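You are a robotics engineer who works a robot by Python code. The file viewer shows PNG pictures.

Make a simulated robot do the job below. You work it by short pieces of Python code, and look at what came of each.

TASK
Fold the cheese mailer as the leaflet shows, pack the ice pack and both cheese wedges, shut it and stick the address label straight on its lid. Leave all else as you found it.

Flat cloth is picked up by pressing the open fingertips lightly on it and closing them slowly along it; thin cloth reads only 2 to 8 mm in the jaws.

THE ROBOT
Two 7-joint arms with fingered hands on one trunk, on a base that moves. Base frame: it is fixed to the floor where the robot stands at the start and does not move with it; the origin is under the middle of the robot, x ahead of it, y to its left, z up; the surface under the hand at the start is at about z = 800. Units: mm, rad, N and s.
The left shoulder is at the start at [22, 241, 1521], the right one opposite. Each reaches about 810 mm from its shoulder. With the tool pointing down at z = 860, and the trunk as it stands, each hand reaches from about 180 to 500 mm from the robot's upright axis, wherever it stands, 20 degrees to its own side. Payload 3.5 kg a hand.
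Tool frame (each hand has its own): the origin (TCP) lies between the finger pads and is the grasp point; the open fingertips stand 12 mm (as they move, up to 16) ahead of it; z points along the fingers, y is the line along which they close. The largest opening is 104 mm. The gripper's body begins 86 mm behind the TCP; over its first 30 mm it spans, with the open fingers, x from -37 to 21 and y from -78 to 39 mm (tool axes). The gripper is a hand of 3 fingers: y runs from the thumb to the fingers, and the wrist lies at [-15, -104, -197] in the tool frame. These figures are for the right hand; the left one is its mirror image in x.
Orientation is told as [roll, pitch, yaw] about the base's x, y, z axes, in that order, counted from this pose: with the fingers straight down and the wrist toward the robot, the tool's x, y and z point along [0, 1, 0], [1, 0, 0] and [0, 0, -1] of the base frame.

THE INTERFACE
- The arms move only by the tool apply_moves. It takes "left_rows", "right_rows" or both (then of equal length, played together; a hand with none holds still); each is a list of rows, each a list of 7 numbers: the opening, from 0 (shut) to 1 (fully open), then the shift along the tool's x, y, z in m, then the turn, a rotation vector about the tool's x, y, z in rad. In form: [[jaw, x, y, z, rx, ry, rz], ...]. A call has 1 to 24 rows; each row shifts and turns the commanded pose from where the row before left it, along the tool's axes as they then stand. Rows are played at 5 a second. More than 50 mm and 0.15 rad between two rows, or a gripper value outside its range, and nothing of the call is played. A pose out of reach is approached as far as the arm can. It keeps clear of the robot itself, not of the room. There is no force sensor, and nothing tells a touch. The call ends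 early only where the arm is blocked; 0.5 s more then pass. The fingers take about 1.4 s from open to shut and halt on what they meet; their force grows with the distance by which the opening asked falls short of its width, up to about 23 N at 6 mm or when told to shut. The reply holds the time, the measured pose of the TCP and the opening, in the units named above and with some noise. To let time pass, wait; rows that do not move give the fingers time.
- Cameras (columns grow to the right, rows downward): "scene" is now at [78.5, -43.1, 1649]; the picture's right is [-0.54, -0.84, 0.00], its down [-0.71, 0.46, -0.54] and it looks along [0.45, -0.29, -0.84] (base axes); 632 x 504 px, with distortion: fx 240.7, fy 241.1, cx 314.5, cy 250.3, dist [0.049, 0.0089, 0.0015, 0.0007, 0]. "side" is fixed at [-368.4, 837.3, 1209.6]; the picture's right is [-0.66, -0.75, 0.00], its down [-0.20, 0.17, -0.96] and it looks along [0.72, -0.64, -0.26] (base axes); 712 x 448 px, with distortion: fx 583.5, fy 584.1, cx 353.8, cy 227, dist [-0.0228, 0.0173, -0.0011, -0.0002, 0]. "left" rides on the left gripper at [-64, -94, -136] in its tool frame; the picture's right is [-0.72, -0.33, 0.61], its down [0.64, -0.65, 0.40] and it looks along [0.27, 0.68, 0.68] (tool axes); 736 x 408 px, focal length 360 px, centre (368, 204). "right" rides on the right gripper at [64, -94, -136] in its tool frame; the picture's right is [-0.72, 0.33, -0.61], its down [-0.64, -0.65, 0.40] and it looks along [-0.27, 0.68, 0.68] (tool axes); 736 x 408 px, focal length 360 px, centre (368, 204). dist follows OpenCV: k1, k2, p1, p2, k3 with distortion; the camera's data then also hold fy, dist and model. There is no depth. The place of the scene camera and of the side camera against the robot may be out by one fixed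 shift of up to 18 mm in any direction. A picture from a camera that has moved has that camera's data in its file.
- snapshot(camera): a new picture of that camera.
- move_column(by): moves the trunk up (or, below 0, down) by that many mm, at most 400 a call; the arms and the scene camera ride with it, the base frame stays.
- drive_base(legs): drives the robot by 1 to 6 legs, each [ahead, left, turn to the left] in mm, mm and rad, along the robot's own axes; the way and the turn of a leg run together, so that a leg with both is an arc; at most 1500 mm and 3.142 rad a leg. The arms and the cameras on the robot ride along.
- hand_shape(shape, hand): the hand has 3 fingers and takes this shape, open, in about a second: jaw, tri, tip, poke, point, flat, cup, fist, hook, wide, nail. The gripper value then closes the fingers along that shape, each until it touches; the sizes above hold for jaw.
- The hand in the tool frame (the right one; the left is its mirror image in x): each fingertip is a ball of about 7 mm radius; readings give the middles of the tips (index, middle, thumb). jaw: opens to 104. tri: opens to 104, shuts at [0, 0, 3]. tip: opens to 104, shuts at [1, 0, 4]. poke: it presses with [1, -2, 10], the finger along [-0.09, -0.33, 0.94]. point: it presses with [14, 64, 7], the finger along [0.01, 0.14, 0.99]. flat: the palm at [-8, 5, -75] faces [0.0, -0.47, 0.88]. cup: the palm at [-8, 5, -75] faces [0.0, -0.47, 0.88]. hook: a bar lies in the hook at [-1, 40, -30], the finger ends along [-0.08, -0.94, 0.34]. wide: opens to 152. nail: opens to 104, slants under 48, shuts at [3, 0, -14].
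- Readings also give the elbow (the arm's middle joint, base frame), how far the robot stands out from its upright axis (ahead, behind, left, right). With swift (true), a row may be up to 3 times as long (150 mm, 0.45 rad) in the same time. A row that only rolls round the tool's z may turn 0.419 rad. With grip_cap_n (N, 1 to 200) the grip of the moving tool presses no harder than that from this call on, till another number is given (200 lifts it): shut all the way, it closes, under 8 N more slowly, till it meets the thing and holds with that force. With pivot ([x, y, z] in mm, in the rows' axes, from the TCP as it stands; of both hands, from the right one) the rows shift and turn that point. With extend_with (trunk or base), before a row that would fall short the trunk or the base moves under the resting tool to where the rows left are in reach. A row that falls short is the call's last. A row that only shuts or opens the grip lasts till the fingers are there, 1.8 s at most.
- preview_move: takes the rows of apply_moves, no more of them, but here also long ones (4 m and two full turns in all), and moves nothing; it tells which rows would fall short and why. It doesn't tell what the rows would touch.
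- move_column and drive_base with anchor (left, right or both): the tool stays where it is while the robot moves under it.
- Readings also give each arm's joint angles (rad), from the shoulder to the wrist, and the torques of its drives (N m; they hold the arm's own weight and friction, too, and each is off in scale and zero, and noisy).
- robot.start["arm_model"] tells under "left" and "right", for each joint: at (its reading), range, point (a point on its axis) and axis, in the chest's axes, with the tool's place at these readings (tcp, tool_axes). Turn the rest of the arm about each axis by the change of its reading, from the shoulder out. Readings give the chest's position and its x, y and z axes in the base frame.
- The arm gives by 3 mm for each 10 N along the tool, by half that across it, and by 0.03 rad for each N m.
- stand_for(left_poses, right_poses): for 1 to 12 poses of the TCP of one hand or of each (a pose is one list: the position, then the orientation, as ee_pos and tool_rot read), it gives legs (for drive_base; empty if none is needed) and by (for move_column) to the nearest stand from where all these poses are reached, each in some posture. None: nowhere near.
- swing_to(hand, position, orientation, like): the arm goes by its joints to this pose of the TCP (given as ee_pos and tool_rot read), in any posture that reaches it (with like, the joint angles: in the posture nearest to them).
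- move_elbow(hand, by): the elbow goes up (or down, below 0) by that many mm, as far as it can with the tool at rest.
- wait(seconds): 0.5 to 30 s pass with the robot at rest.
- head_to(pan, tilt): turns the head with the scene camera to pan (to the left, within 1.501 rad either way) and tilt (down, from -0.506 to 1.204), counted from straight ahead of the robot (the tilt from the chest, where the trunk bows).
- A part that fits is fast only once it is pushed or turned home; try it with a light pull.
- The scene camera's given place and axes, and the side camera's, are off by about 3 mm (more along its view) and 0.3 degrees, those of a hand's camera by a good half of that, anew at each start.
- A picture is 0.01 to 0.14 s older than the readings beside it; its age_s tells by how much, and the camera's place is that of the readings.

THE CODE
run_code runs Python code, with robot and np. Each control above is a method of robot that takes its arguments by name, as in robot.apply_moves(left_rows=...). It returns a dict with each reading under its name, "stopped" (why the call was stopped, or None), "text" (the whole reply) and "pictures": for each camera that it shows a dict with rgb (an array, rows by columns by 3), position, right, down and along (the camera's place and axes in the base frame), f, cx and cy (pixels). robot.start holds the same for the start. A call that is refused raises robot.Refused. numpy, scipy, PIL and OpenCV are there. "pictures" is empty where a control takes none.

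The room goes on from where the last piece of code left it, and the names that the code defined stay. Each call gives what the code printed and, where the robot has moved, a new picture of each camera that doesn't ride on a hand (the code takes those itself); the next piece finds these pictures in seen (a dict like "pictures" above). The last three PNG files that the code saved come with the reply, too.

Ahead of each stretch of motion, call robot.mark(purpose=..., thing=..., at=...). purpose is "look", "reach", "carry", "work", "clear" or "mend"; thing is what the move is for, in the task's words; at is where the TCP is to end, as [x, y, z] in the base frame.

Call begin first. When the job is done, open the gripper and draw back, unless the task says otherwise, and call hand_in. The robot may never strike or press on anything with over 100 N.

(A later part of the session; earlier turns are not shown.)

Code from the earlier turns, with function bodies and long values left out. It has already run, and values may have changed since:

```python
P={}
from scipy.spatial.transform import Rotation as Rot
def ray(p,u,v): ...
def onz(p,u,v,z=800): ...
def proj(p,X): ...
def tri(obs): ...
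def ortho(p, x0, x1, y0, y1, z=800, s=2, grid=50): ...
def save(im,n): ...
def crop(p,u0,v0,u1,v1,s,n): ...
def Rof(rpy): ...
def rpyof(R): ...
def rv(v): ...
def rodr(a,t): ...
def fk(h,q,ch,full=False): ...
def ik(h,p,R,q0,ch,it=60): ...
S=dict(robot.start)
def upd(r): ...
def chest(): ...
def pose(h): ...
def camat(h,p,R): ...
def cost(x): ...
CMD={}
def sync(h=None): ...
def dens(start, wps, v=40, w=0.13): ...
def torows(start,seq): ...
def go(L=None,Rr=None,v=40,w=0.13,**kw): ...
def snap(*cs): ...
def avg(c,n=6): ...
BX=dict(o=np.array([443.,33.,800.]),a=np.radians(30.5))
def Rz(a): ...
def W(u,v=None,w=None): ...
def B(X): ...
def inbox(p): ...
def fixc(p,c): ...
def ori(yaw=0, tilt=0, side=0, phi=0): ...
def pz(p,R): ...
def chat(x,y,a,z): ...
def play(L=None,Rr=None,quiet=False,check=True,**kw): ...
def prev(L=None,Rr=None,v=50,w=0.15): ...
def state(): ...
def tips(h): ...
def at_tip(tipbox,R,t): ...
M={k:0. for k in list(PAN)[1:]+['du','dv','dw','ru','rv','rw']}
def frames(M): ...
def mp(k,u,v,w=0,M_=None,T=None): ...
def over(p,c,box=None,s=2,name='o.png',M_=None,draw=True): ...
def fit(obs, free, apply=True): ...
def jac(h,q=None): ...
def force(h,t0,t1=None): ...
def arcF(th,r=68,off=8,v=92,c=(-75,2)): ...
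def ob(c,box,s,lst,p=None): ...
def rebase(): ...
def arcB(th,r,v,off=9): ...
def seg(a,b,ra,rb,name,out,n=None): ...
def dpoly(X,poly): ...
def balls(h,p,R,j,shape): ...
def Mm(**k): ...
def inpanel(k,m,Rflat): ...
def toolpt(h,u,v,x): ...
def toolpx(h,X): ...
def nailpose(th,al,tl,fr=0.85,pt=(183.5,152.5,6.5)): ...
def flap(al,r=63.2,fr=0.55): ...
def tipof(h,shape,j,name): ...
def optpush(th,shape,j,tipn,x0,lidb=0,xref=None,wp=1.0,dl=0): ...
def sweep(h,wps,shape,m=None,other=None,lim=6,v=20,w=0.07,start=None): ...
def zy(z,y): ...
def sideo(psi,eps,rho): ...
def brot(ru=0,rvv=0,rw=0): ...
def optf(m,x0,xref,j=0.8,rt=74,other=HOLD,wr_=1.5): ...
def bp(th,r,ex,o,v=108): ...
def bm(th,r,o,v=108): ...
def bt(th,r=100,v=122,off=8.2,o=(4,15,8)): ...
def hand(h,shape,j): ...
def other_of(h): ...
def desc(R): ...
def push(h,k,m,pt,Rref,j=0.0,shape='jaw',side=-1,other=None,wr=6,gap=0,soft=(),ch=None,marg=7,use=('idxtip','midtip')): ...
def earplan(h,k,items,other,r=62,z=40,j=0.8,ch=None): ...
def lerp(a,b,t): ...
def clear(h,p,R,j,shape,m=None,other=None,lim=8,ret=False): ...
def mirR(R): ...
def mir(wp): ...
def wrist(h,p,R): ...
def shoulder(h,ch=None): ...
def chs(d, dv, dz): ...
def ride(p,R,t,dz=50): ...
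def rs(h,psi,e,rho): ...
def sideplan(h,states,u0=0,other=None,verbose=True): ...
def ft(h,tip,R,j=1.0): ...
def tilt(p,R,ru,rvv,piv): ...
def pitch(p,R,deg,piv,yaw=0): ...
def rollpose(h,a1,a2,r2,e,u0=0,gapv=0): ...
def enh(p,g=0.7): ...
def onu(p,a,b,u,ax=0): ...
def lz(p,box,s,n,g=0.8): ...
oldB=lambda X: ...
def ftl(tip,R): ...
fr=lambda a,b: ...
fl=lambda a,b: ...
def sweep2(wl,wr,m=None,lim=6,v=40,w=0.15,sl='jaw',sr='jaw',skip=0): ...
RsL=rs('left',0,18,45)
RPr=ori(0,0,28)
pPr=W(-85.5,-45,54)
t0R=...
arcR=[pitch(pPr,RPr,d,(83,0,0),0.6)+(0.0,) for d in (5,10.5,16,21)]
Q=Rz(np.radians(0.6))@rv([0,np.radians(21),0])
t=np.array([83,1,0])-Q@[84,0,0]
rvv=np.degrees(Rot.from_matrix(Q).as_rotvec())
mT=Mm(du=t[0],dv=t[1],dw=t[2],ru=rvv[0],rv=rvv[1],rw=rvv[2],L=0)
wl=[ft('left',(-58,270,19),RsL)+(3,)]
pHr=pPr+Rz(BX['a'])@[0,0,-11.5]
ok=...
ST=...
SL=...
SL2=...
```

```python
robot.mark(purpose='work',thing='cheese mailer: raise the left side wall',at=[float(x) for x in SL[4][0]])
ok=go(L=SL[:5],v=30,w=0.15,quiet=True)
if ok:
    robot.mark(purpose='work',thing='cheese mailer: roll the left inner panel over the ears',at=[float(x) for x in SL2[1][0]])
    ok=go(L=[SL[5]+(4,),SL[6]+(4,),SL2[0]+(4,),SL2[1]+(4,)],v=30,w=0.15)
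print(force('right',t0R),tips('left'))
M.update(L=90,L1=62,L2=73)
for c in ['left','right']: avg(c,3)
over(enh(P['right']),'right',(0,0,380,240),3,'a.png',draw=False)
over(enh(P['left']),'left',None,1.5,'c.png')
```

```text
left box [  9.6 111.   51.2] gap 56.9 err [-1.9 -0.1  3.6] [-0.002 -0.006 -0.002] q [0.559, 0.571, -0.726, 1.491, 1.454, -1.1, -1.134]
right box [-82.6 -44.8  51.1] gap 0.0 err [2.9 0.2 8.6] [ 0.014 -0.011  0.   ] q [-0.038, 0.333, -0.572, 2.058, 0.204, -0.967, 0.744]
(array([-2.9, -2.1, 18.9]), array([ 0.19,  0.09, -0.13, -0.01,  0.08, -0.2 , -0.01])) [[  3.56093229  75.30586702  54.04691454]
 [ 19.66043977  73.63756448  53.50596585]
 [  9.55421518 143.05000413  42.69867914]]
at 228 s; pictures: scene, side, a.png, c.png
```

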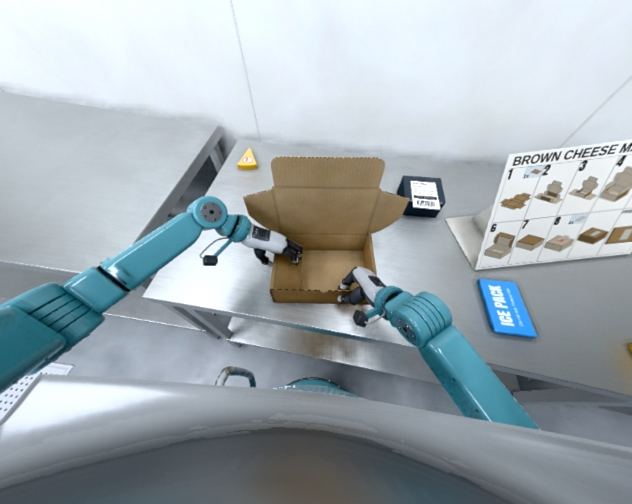

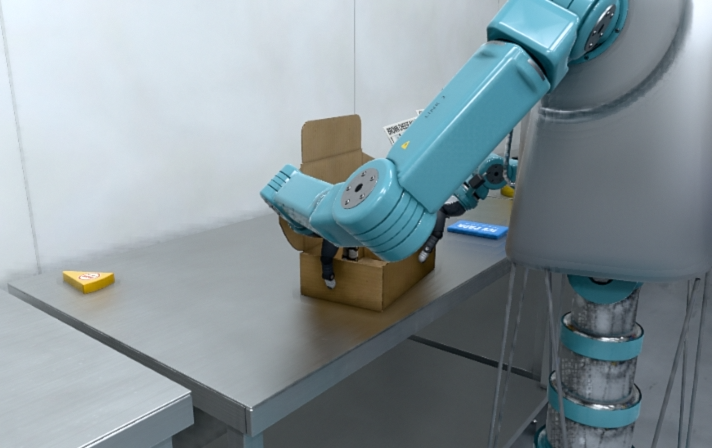

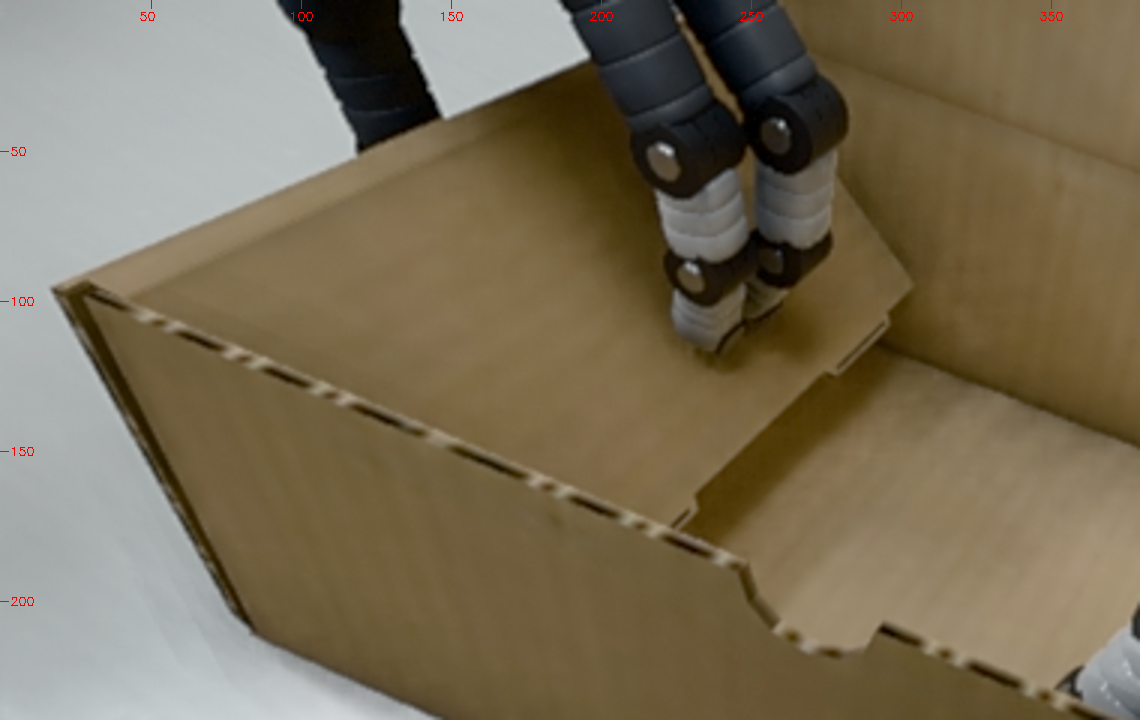

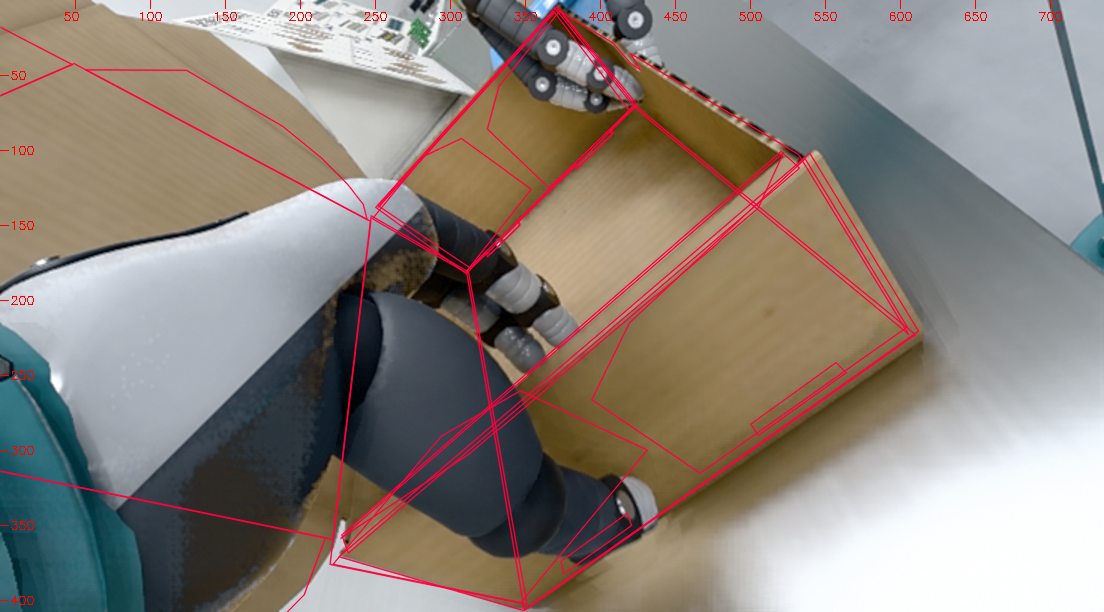

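```python
ReL=rs('left',0,90,-90);uL=14
wl=[(W(uL,117,40),rs('left',0,86,-90),0.40,3),(W(uL,124,35),rs('left',0,89,-90),0.26,3),(W(uL,129,33),ReL,0.16,3),(W(uL,129.5,32),ReL,0.09,3)]
robot.mark(purpose='work',thing='cheese mailer: press the left tabs into their slots',at=[float(x) for x in wl[-1][0]])
ok=go(L=wl);print(S['left_finger_gap'],tips('left'),force('right',t0R))
for c in ['left','right']: avg(c,4)
over(enh(P['right']),'right',(0,0,380,240),3,'a.png',draw=False)
over(enh(P['left']),'left',(330,0,660,330),3,'c.png',draw=False)
```

```text
left box [ 10.7 125.8  35.9] gap 28.3 err [-3.3 -3.7  3.9] [-0.009 -0.005 -0.002] q [0.614, 0.569, -0.805, 1.496, 1.307, -1.145, -1.011]
right box [-81.9 -44.1  51.6] gap 0.0 err [3.6 0.9 9.1] [ 0.015 -0.01   0.002] q [-0.037, 0.33, -0.574, 2.054, 0.202, -0.963, 0.744]
28.3 [[  4.13398287 102.69646066  32.21819961]
 [ 20.93024404 101.37072998  32.86476649]
 [  9.79286904 136.51311926  34.79125387]] (array([ 0.4,  2.3, 16.6]), array([ 0.21,  0.16, -0.17, -0.02,  0.12, -0.1 ,  0.02]))
at 231 s; pictures: scene, side, a.png, c.png
```

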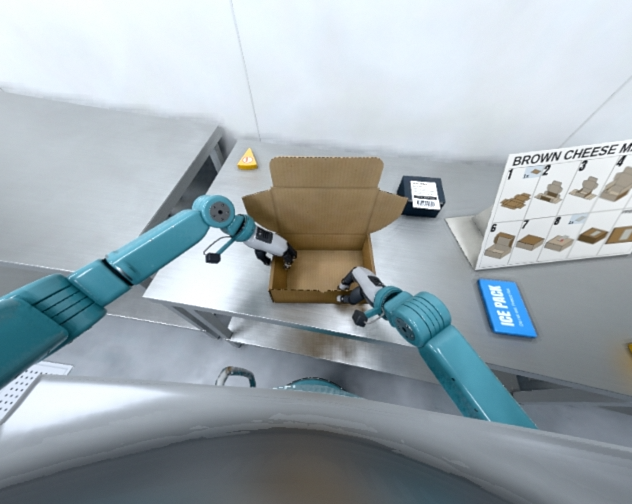

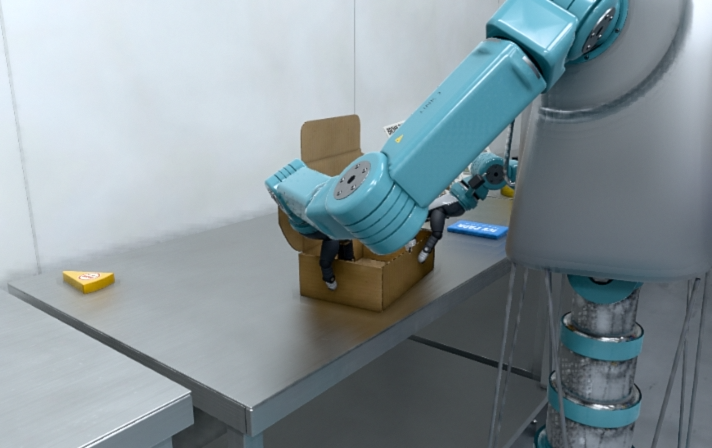

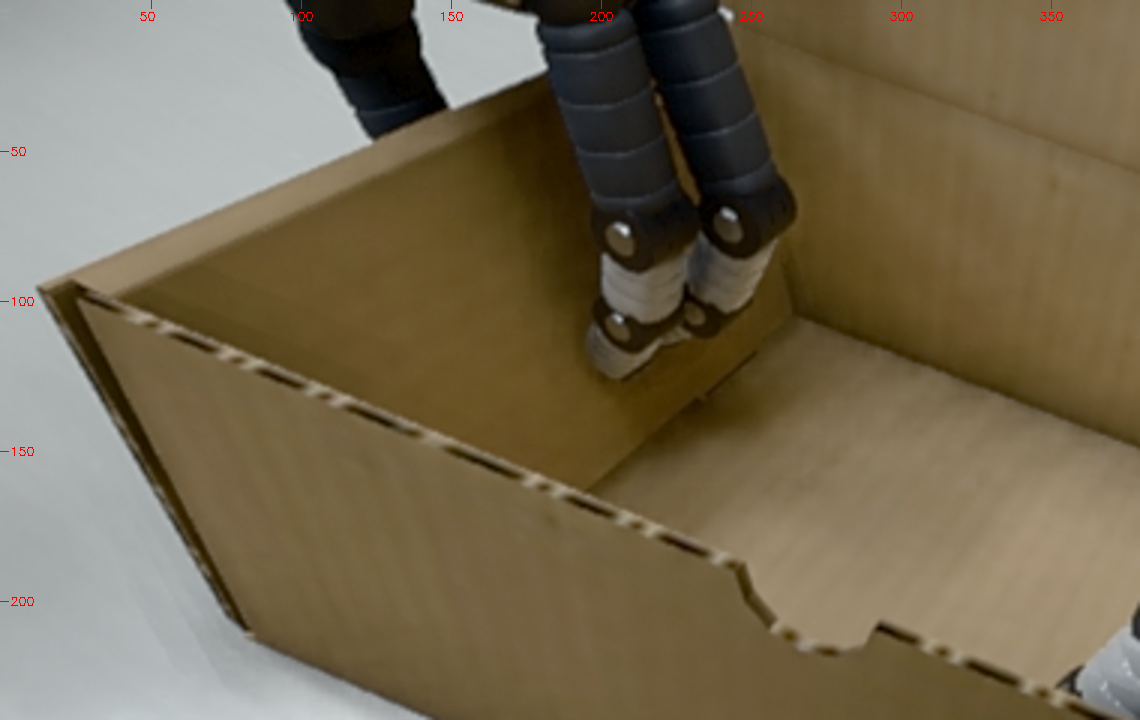

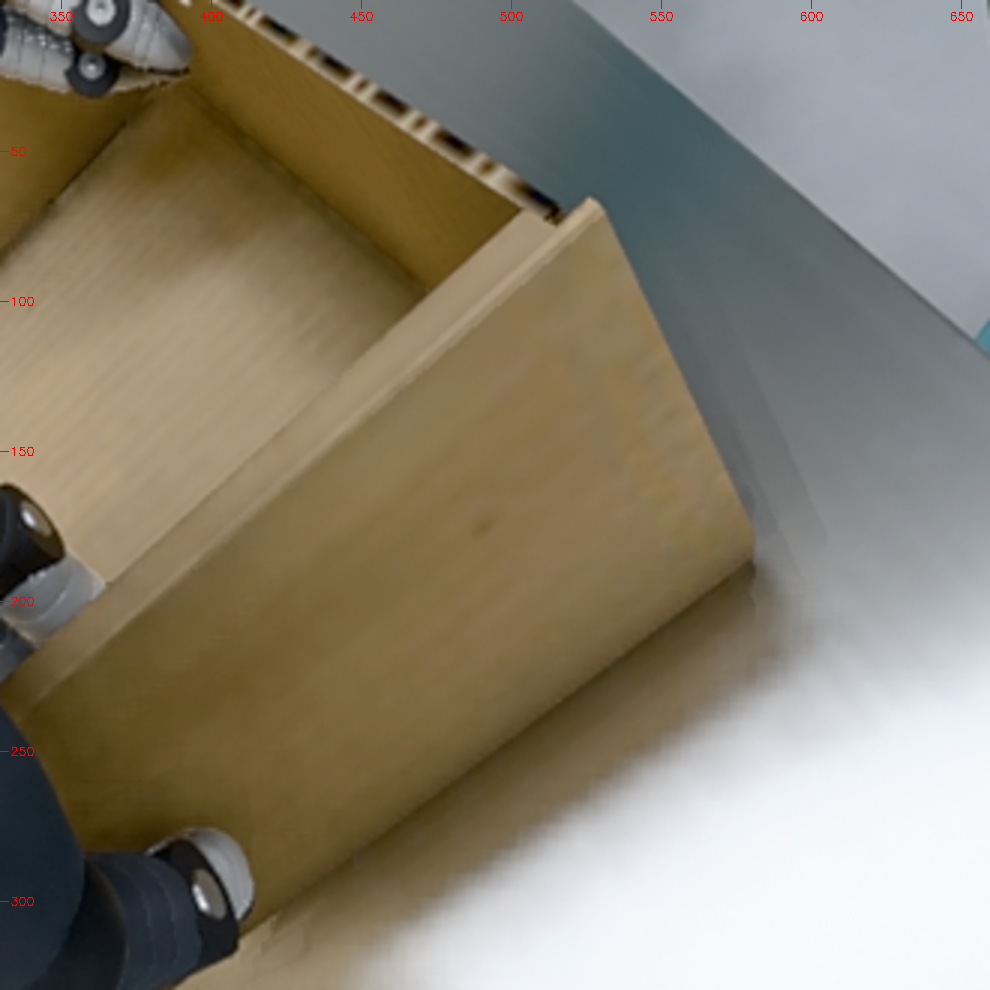

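```python
ok=go(L=[(W(uL,124,33),ReL,0.31,2)],quiet=True);print(S['left_finger_gap'],tips('left'))
ok=go(L=[(W(uL,126,36),rs('left',0,80,-90),0.0,2),(None,None,0.0,5)],grip_cap_n=200);print(S['left_finger_gap'],tips('left'),force('right',t0R))
for c in ['left','right']: avg(c,4)
over(enh(P['right']),'right',(0,0,380,240),3,'a.png',draw=False)
```

```text
30.9 [[  6.89373631 101.91222673  32.22254449]
 [ 22.39295716 101.49008287  33.72452573]
 [ 10.46567412 139.51599282  34.23451777]]
left box [ 11.6 126.6  36.8] gap 24.1 err [-2.4  0.6  0.8] [ 0.002 -0.003 -0.002] q [0.55, 0.579, -0.717, 1.442, 1.482, -1.101, -1.201]
right box [-82.4 -44.2  51.5] gap 0.0 err [3.1 0.8 9. ] [ 0.016 -0.011  0.002] q [-0.038, 0.332, -0.574, 2.056, 0.202, -0.965, 0.742]
24.1 [[  5.56596613 105.08525855  36.51290341]
 [ 22.06245316 104.80762505  37.51731137]
 [ 10.54554583 135.18635181  33.97558781]] (array([-1.6,  0.5, 17.5]), array([ 0.17,  0.13, -0.14, -0.02,  0.1 , -0.08,  0.04]))
at 234 s; pictures: scene, side, a.png
```

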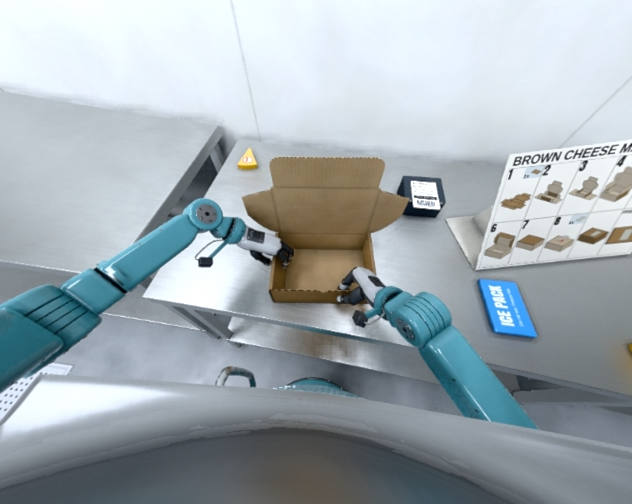

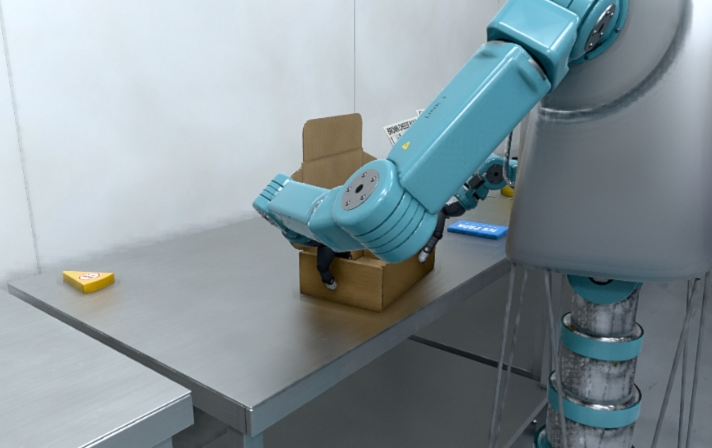

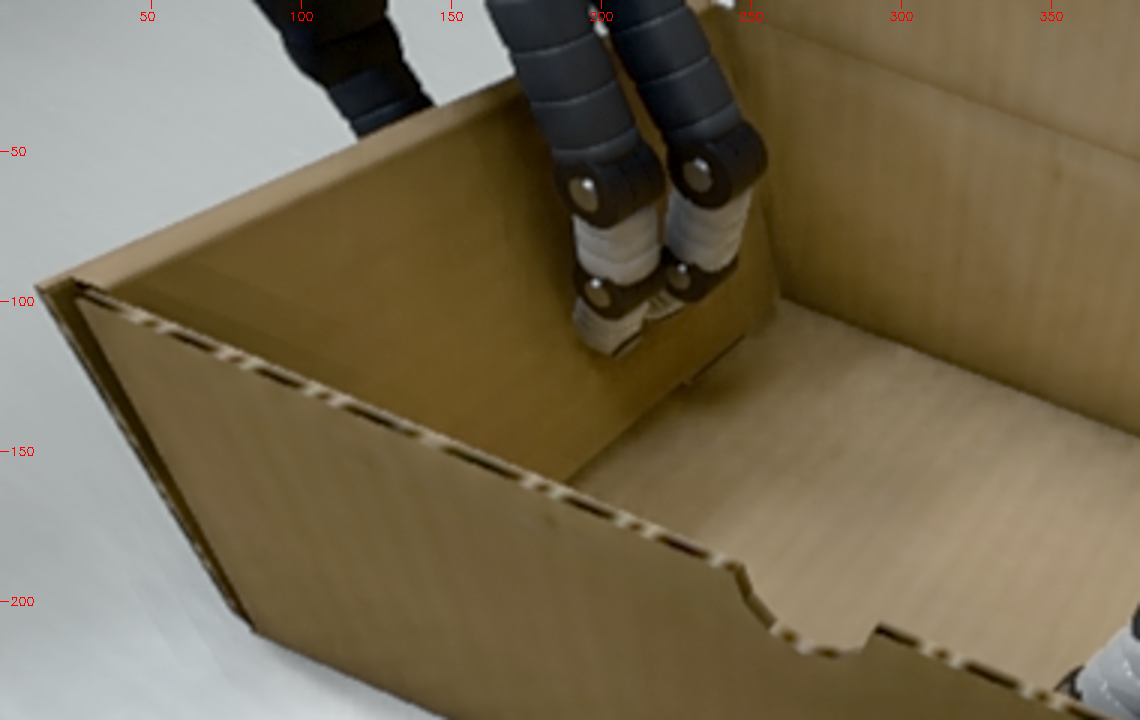

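```python
ok=go(L=[(W(uL,122,34),rs('left',0,84,-90),0.33,2),(W(uL,120.5,21),rs('left',0,88,-90),0.35,2)],quiet=True);print(S['left_finger_gap'],tips('left'))
ok=go(L=[(W(uL,123,22),rs('left',0,86,-90),0.0,1),(W(uL,125,23.5),rs('left',0,82,-90),0.0,4),(None,None,0.0,3)]);print(S['left_finger_gap'],tips('left'),force('right',t0R))
for c in ['left','right']: avg(c,4)
over(enh(P['right']),'right',(0,0,380,240),3,'a.png',draw=False)
```

```text
36.7 [[  4.56257355  94.36779244  19.60107233]
 [ 21.56113649  94.8884256   20.56947267]
 [ 10.70071511 146.11329107  19.08474885]]
left box [ 11.9 126.5  26.3] gap 18.3 err [-2.1  1.5  2.8] [0.002 0.005 0.003] q [0.559, 0.56, -0.74, 1.412, 1.442, -1.096, -1.185]
right box [-81.7 -43.1  50.9] gap 0.0 err [3.8 1.9 8.4] [ 0.013 -0.01   0.001] q [-0.038, 0.333, -0.572, 2.056, 0.202, -0.965, 0.742]
18.3 [[  5.44123642 108.35339079  25.58223573]
 [ 22.34752435 106.42843361  25.88549823]
 [ 11.56655312 134.09352584  23.24858123]] (array([-0.5,  0.5, 16.3]), array([ 0.18,  0.23, -0.21, -0.02,  0.08,  0.08,  0.02]))
at 239 s; pictures: scene, side, a.png
```

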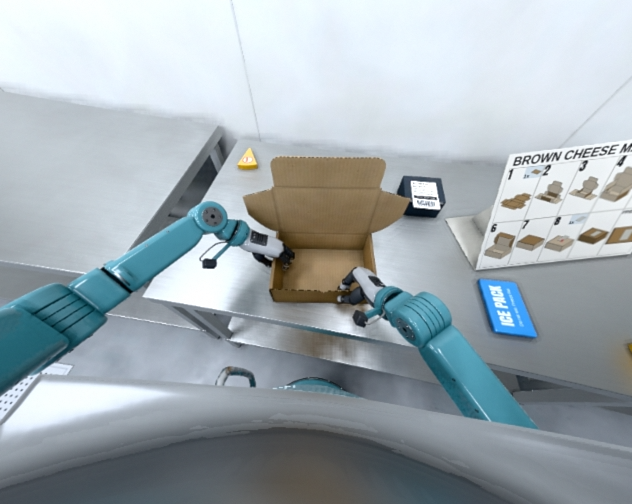

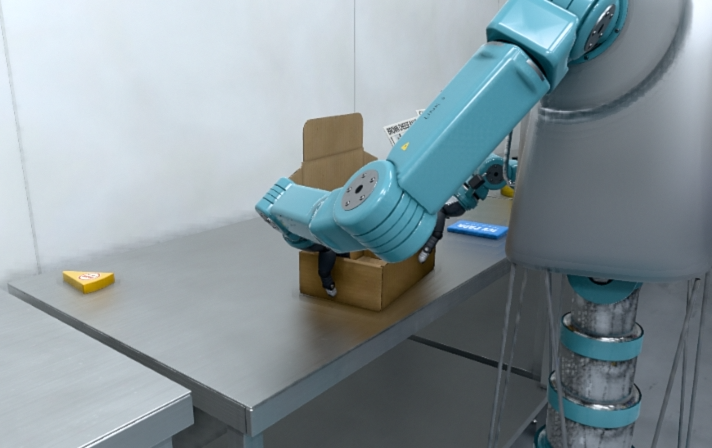

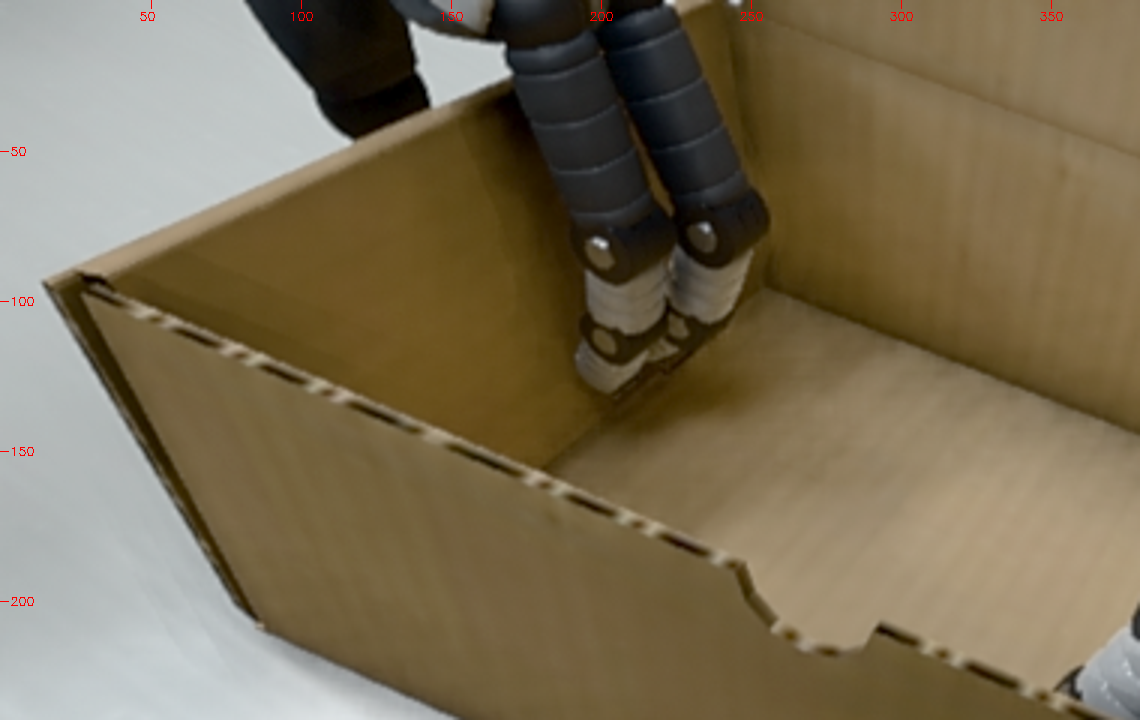

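```python
ok=go(L=[(W(uL,124,21),rs('left',0,89,-90),0.24,2)],quiet=True);print(S['left_finger_gap'],tips('left'))
ok=go(L=[(W(uL,126,21.5),rs('left',0,88,-90),0.0,1),(None,None,0.0,6)]);print(S['left_finger_gap'],tips('left'),force('right',t0R))
for c in ['left','right']: avg(c,4)
over(enh(P['right']),'right',(0,0,380,240),3,'a.png',draw=False)
over(enh(P['left']),'left',(440,0,600,130),6,'c.png',draw=False)
```

```text
21.3 [[  5.72840145 105.67291862  20.50104263]
 [ 22.62054694 103.60911817  20.62811892]
 [ 11.9524887  137.06747012  21.00390884]]
left box [ 13.2 127.7  23.2] gap 14.4 err [-0.8  1.7  1.7] [ 0.002 -0.001  0.   ] q [0.595, 0.557, -0.796, 1.445, 1.328, -1.115, -1.072]
right box [-82.6 -42.7  51.4] gap 0.0 err [2.9 2.3 8.9] [ 0.013 -0.011  0.001] q [-0.038, 0.332, -0.572, 2.054, 0.202, -0.965, 0.744]
14.4 [[  7.3750352  114.82786835  22.31144005]
 [ 24.37696036 113.00175689  21.50530254]
 [ 12.77217686 133.73820123  22.29831948]] (array([-1.2, -1.5, 17.5]), array([ 0.19,  0.08, -0.13, -0.01,  0.09, -0.22, -0.03]))
at 242 s; pictures: scene, side, a.png, c.png
```

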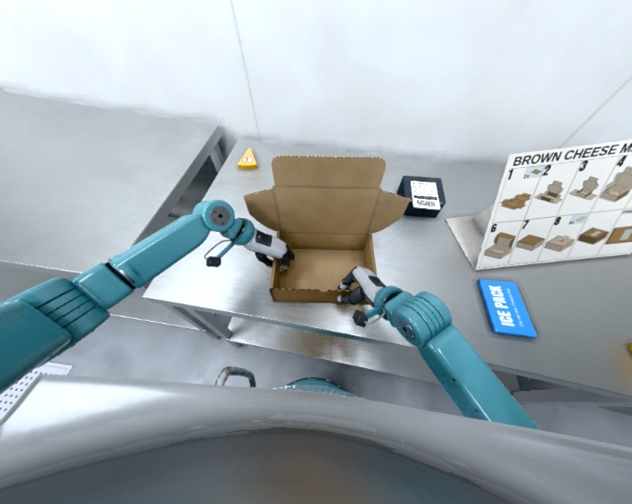

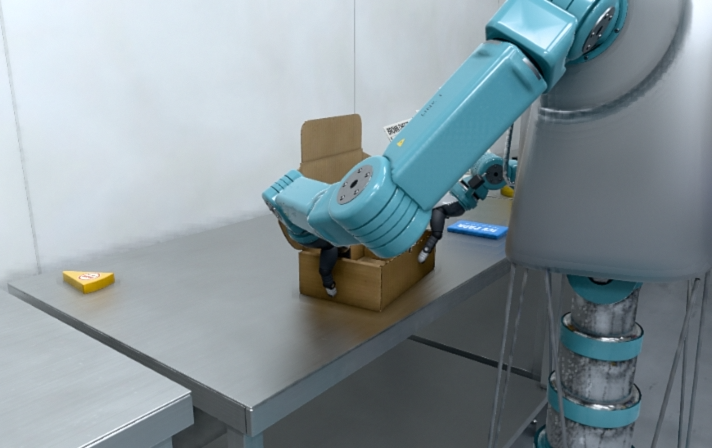

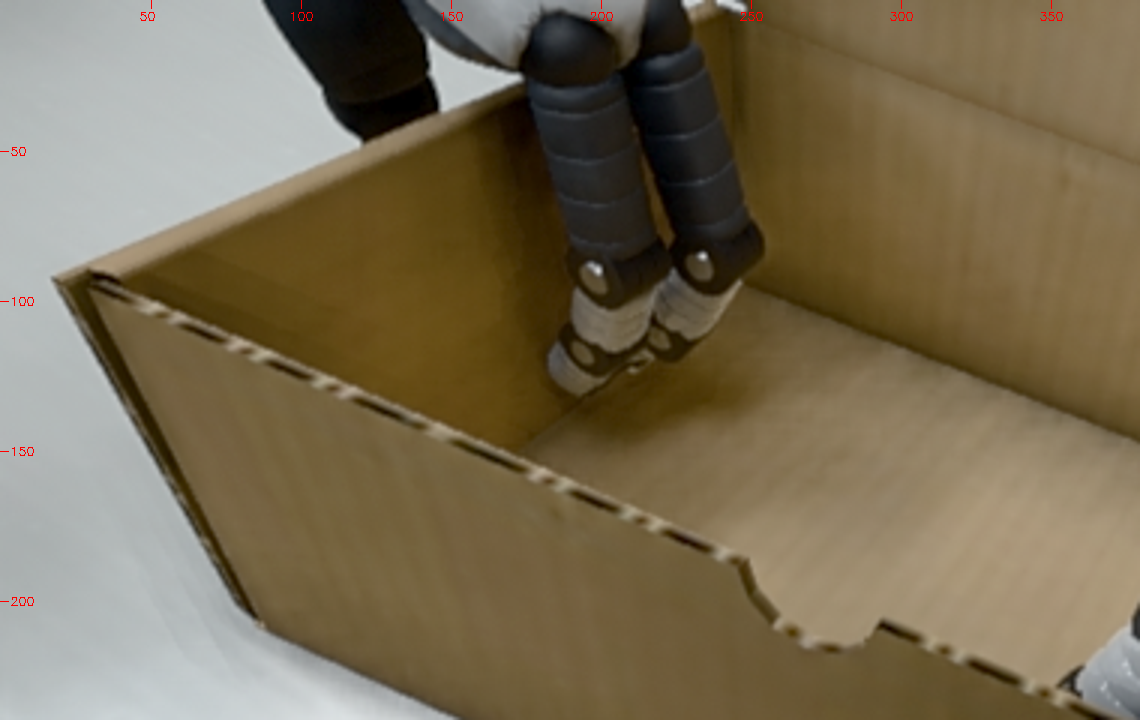

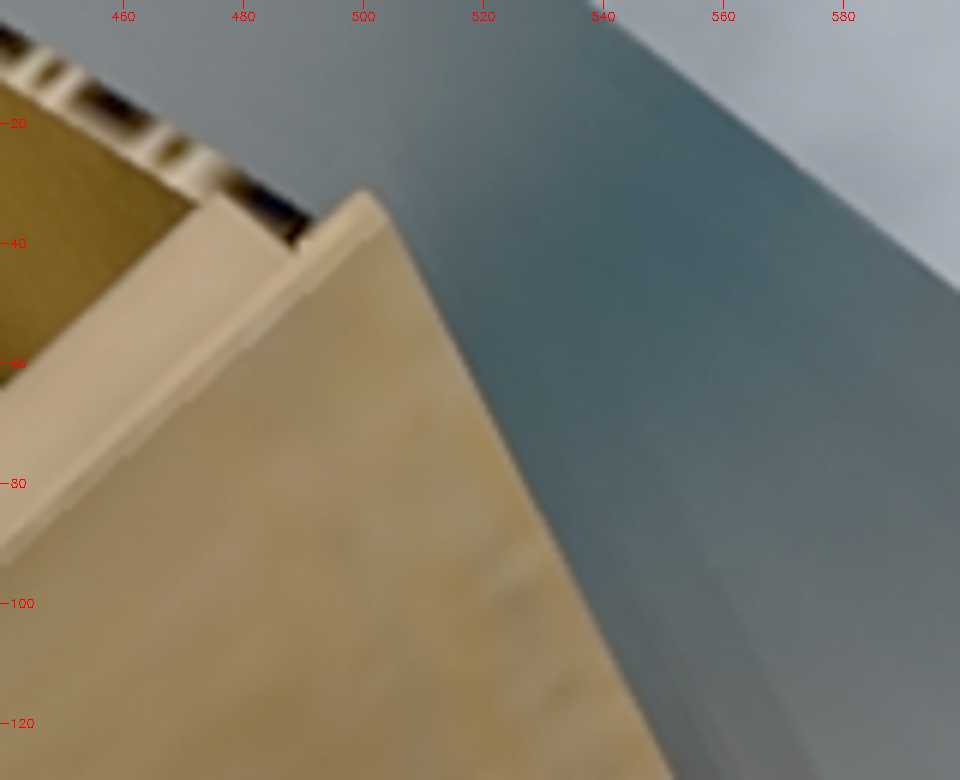

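```python
robot.mark(purpose='clear',thing='cheese mailer: left side wall',at=[float(x) for x in W(uL,124,60)])
ok=go(L=[(W(uL,125,23),rs('left',0,88,-90),0.3,2),(W(uL,124,58),rs('left',0,86,-90),0.4,2)])
for c in ['left','right']: avg(c,8)
M.update(L=88.5,L1=80,L2=101,B=90,F=90.5,BL=90,FL=90,BR=90)
over(enh(P['right']),'right',(150,70,280,175),8,'a.png',draw=False)
over(enh(P['right']),'right',(0,0,380,240),3,'b.png')
over(enh(P['left']),'left',None,1.5,'c.png')
```

```text
left box [ 11.8 124.9  61.4] gap 40.8 err [-2.2  0.9  3.4] [-0.     0.003 -0.   ] q [0.611, 0.595, -0.763, 1.543, 1.368, -1.162, -1.011]
right box [-82.4 -42.8  51.4] gap 0.0 err [3.1 2.2 8.9] [ 0.013 -0.011  0.001] q [-0.037, 0.332, -0.572, 2.054, 0.202, -0.963, 0.744]
at 244 s; pictures: scene, side, a.png, b.png, c.png
```

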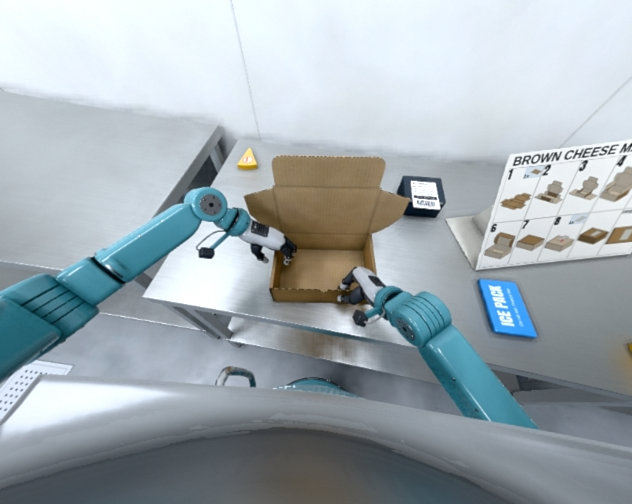

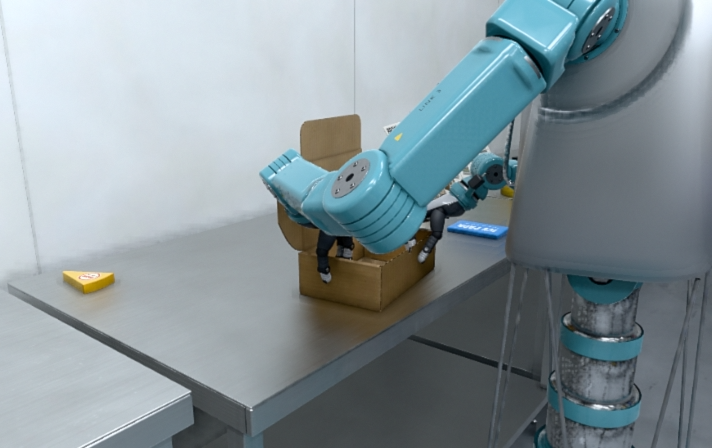

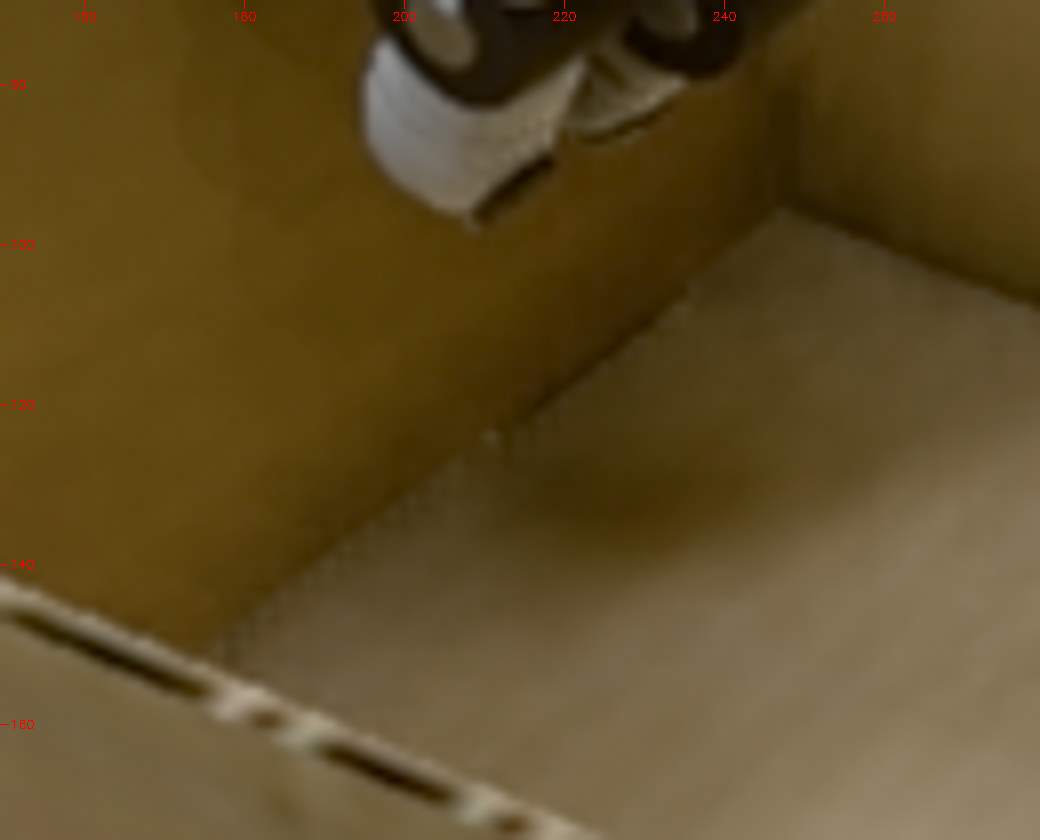

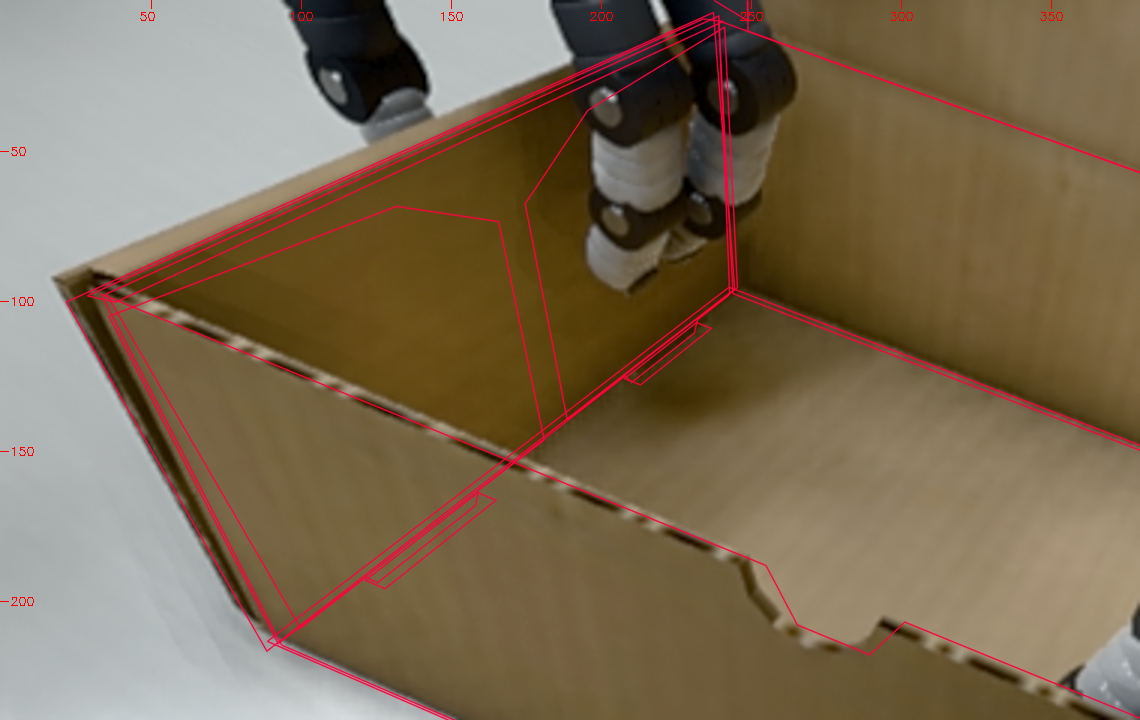

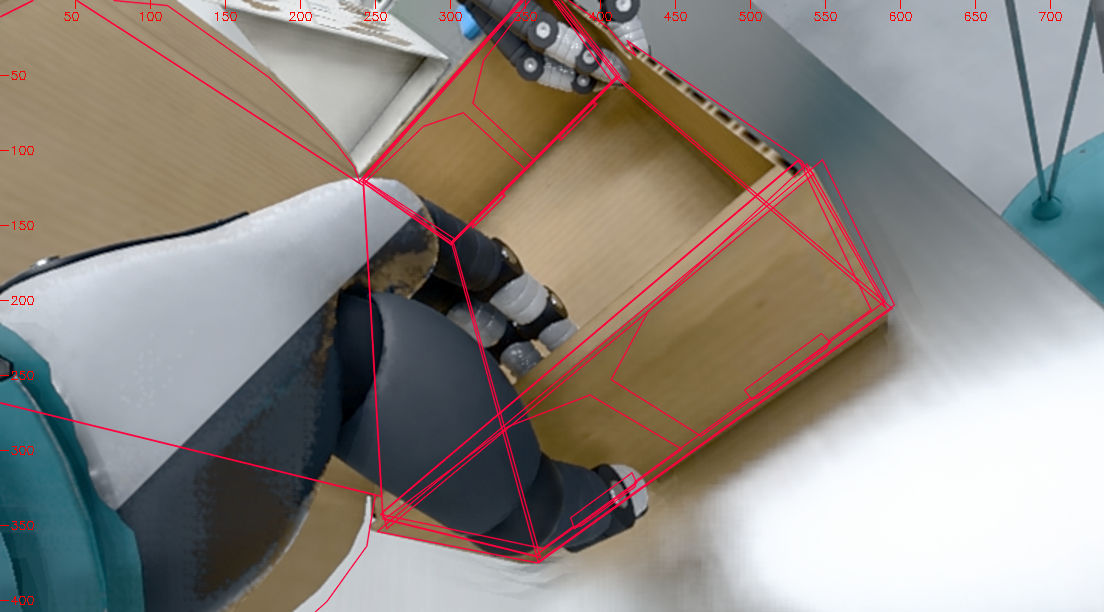

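```python
for c in ['scene','side']: avg(c,6)
over(P['scene'],'scene',(230,140,420,320),5,'a.png');over(P['side'],'side',(250,100,450,320),4.5,'b.png')
crop(enh(P['right']),420,20,736,200,3.5,'c.png')
```

```text
at 244 s; pictures: a.png, b.png, c.png
```

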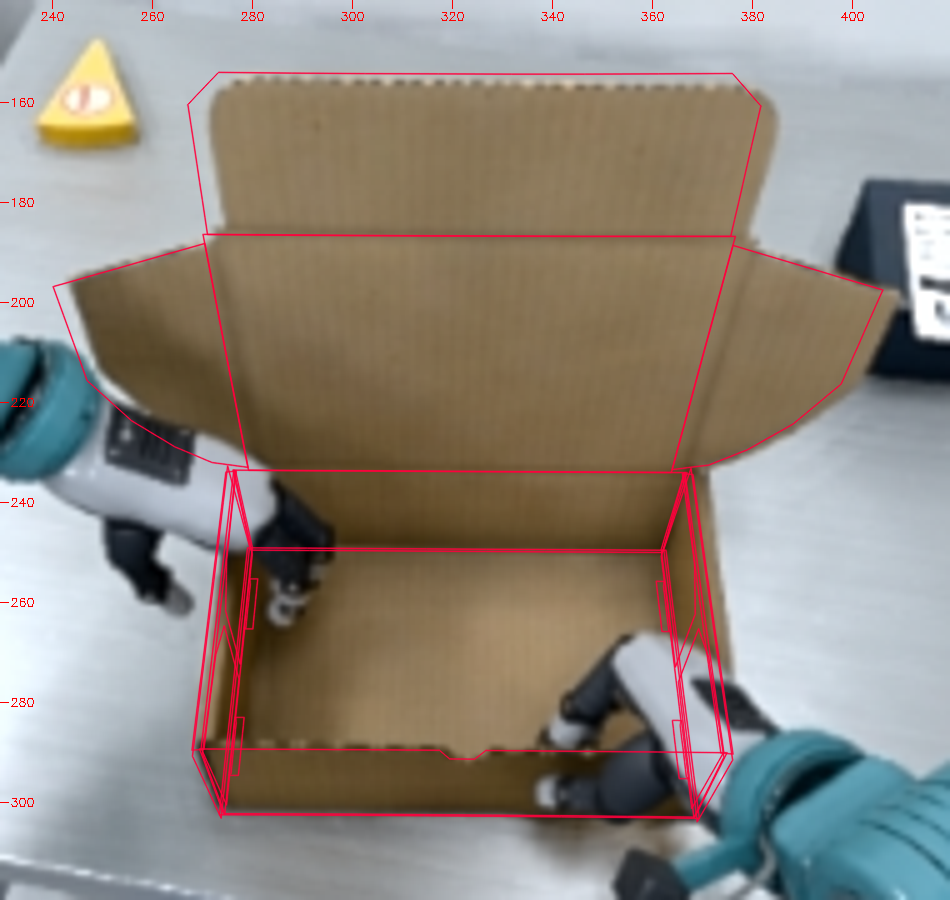

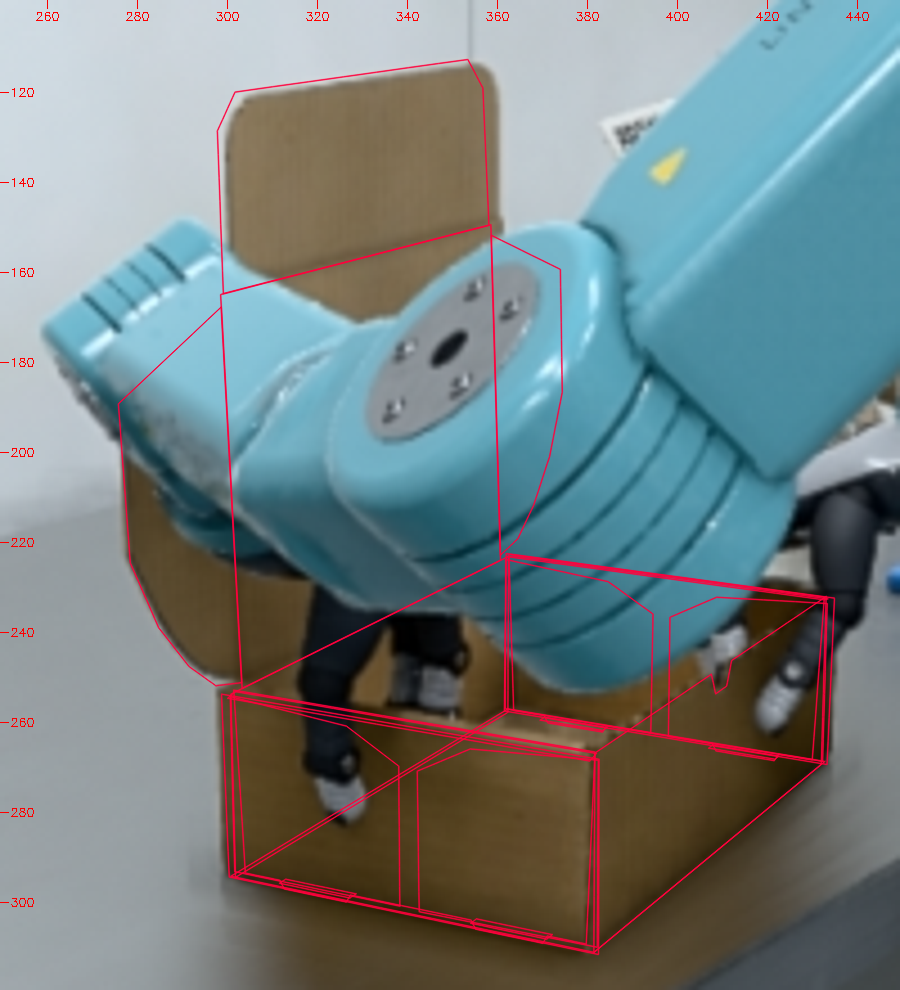

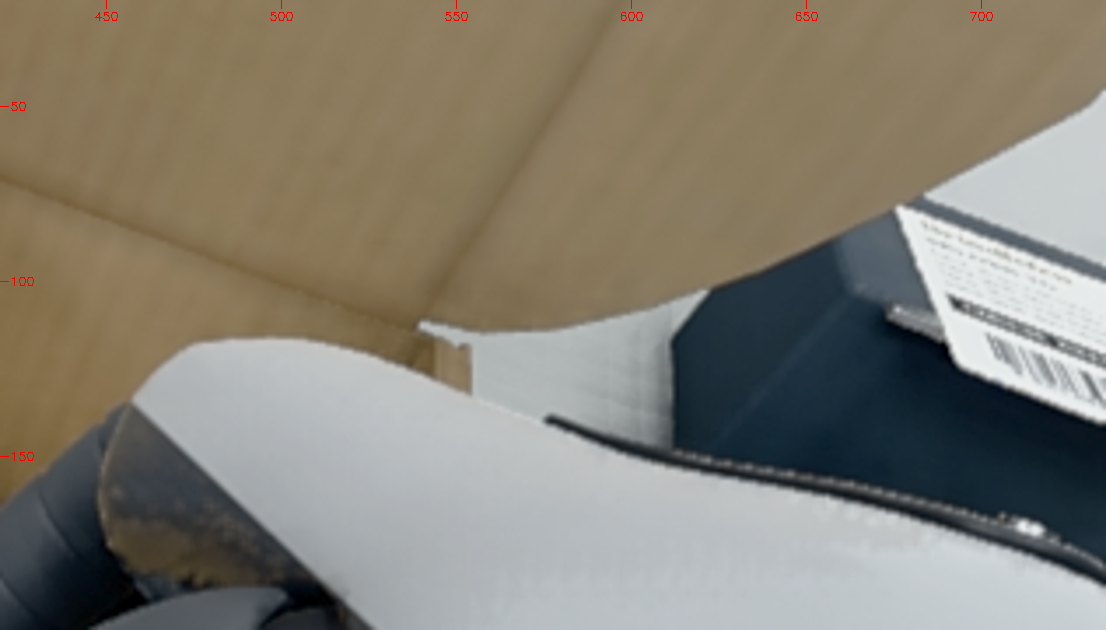

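```python
M.update(du=1.5,dv=2,rw=-0.4,lid=-0.5,B=90,F=90.5,T=0);rebase()
def tuckpose(T,lid,phi,side=-45,v0=62,rt=63,dz=0,j=0.0,h='left'):
    m=Mm(T=T,lid=lid);c=mp('T',328+rt,v0,0,m);R=ori(0,0,side,phi)
    return (W(c)-R@[0,0,3.5]+[0,0,dz],R,j),m
TK=[];q=S['left_joint angles']
for T,lid,phi,dz in [(0,-0.5,18,0),(20,-2,24,-3),(45,-5,36,-4),(70,-8,50,-3),(95,-10,64,-2),(113,-11,74,-2),(128,-12,82,-2)]:
    wp,m=tuckpose(T,lid,phi,dz=dz);TK.append(wp);q,e1,e2=ik('left',wp[0],wp[1],q,chest())
    print(T,np.round(B(wp[0])),'wr',np.round(B(wrist('left',*wp[:2]))),np.round(q,1),round(e1),clear('left',*wp,'jaw',m,other_of('left'),lim=12))
g0=TK[0];zz=g0[1][:,2]
app=[(W(0,135,130),lerp((0,CMD['left'][1],0),(0,g0[1],0),0.2)[1],0.4),(W(25,135,300),lerp((0,CMD['left'][1],0),(0,g0[1],0),0.75)[1],0.45),(g0[0]-zz*62+Rz(BX['a'])@[6,0,0],g0[1],0.45),(g0[0],g0[1],0.32)]
print(sweep('left',app,'jaw',other=other_of('left'),lim=10))
prev(L=app+TK)
```

```text
[429.7445531   75.27025237 800.        ] 20.037931796858416
0 [ 85.  64. 310.] wr [-53. 214. 401.] [ 0.5  0.4 -0.4  2.1  0.6 -1.1  0.9] 0 {'idxtip-T': -3, 'thtip-T': -1, 'midtip-T': 1, 'idx-T': 2, 'mid-T': 6, 'th-T': 7}
20 [ 69.  64. 304.] wr [-78. 214. 379.] [ 0.4  0.4 -0.4  2.2  0.5 -1.   0.9] 0 {'idxtip-T': -2, 'midtip-T': -1, 'thtip-T': 0, 'idx-T': 3, 'mid-T': 5, 'th-T': 7}
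45 [ 56.  64. 291.] wr [-103.  214.  334.] [ 0.2  0.4 -0.4  2.2  0.3 -0.7  0.8] 0 {'midtip-T': -4, 'idxtip-T': -3, 'mid-T': 2, 'thtip-T': 2, 'idx-T': 3, 'th-T': 8}
70 [ 49.  64. 272.] wr [-116.  214.  275.] [ 0.1  0.4 -0.4  2.1  0.2 -0.3  0.7] 0 {'midtip-T': -5, 'idxtip-T': -3, 'thtip-T': 1, 'mid-T': 2, 'idx-T': 4, 'th-T': 7}
95 [ 47.  64. 247.] wr [-114.  214.  210.] [ 0.   0.4 -0.4  1.9  0.1  0.2  0.6] 0 {'midtip-T': -6, 'idxtip-T': -2, 'thtip-T': 0, 'mid-T': 1, 'th-T': 5, 'idx-T': 6}
113 [ 51.  64. 228.] wr [-101.  214.  163.] [ 0.   0.3 -0.4  1.7  0.   0.5  0.5] 0 {'midtip-T': -7, 'idxtip-T': -2, 'mid-T': 0, 'thtip-T': 0, 'th-T': 3, 'idx-T': 6}
128 [ 59.  64. 212.] wr [-83. 214. 127.] [ 0.1  0.3 -0.4  1.5 -0.   0.7  0.5] 0 {'midtip-T': -8, 'idxtip-T': -2, 'thtip-T': -1, 'mid-T': 0, 'th-T': 2, 'idx-T': 6}
{}
25 every row is in reach
left fingertips at the last pose, as now bent (base frame): [[465.0, 150.0, 1041.0], [472.0, 166.0, 1040.0], [460.0, 153.0, 985.0]]
at 244 s; pictures: scene, side
```

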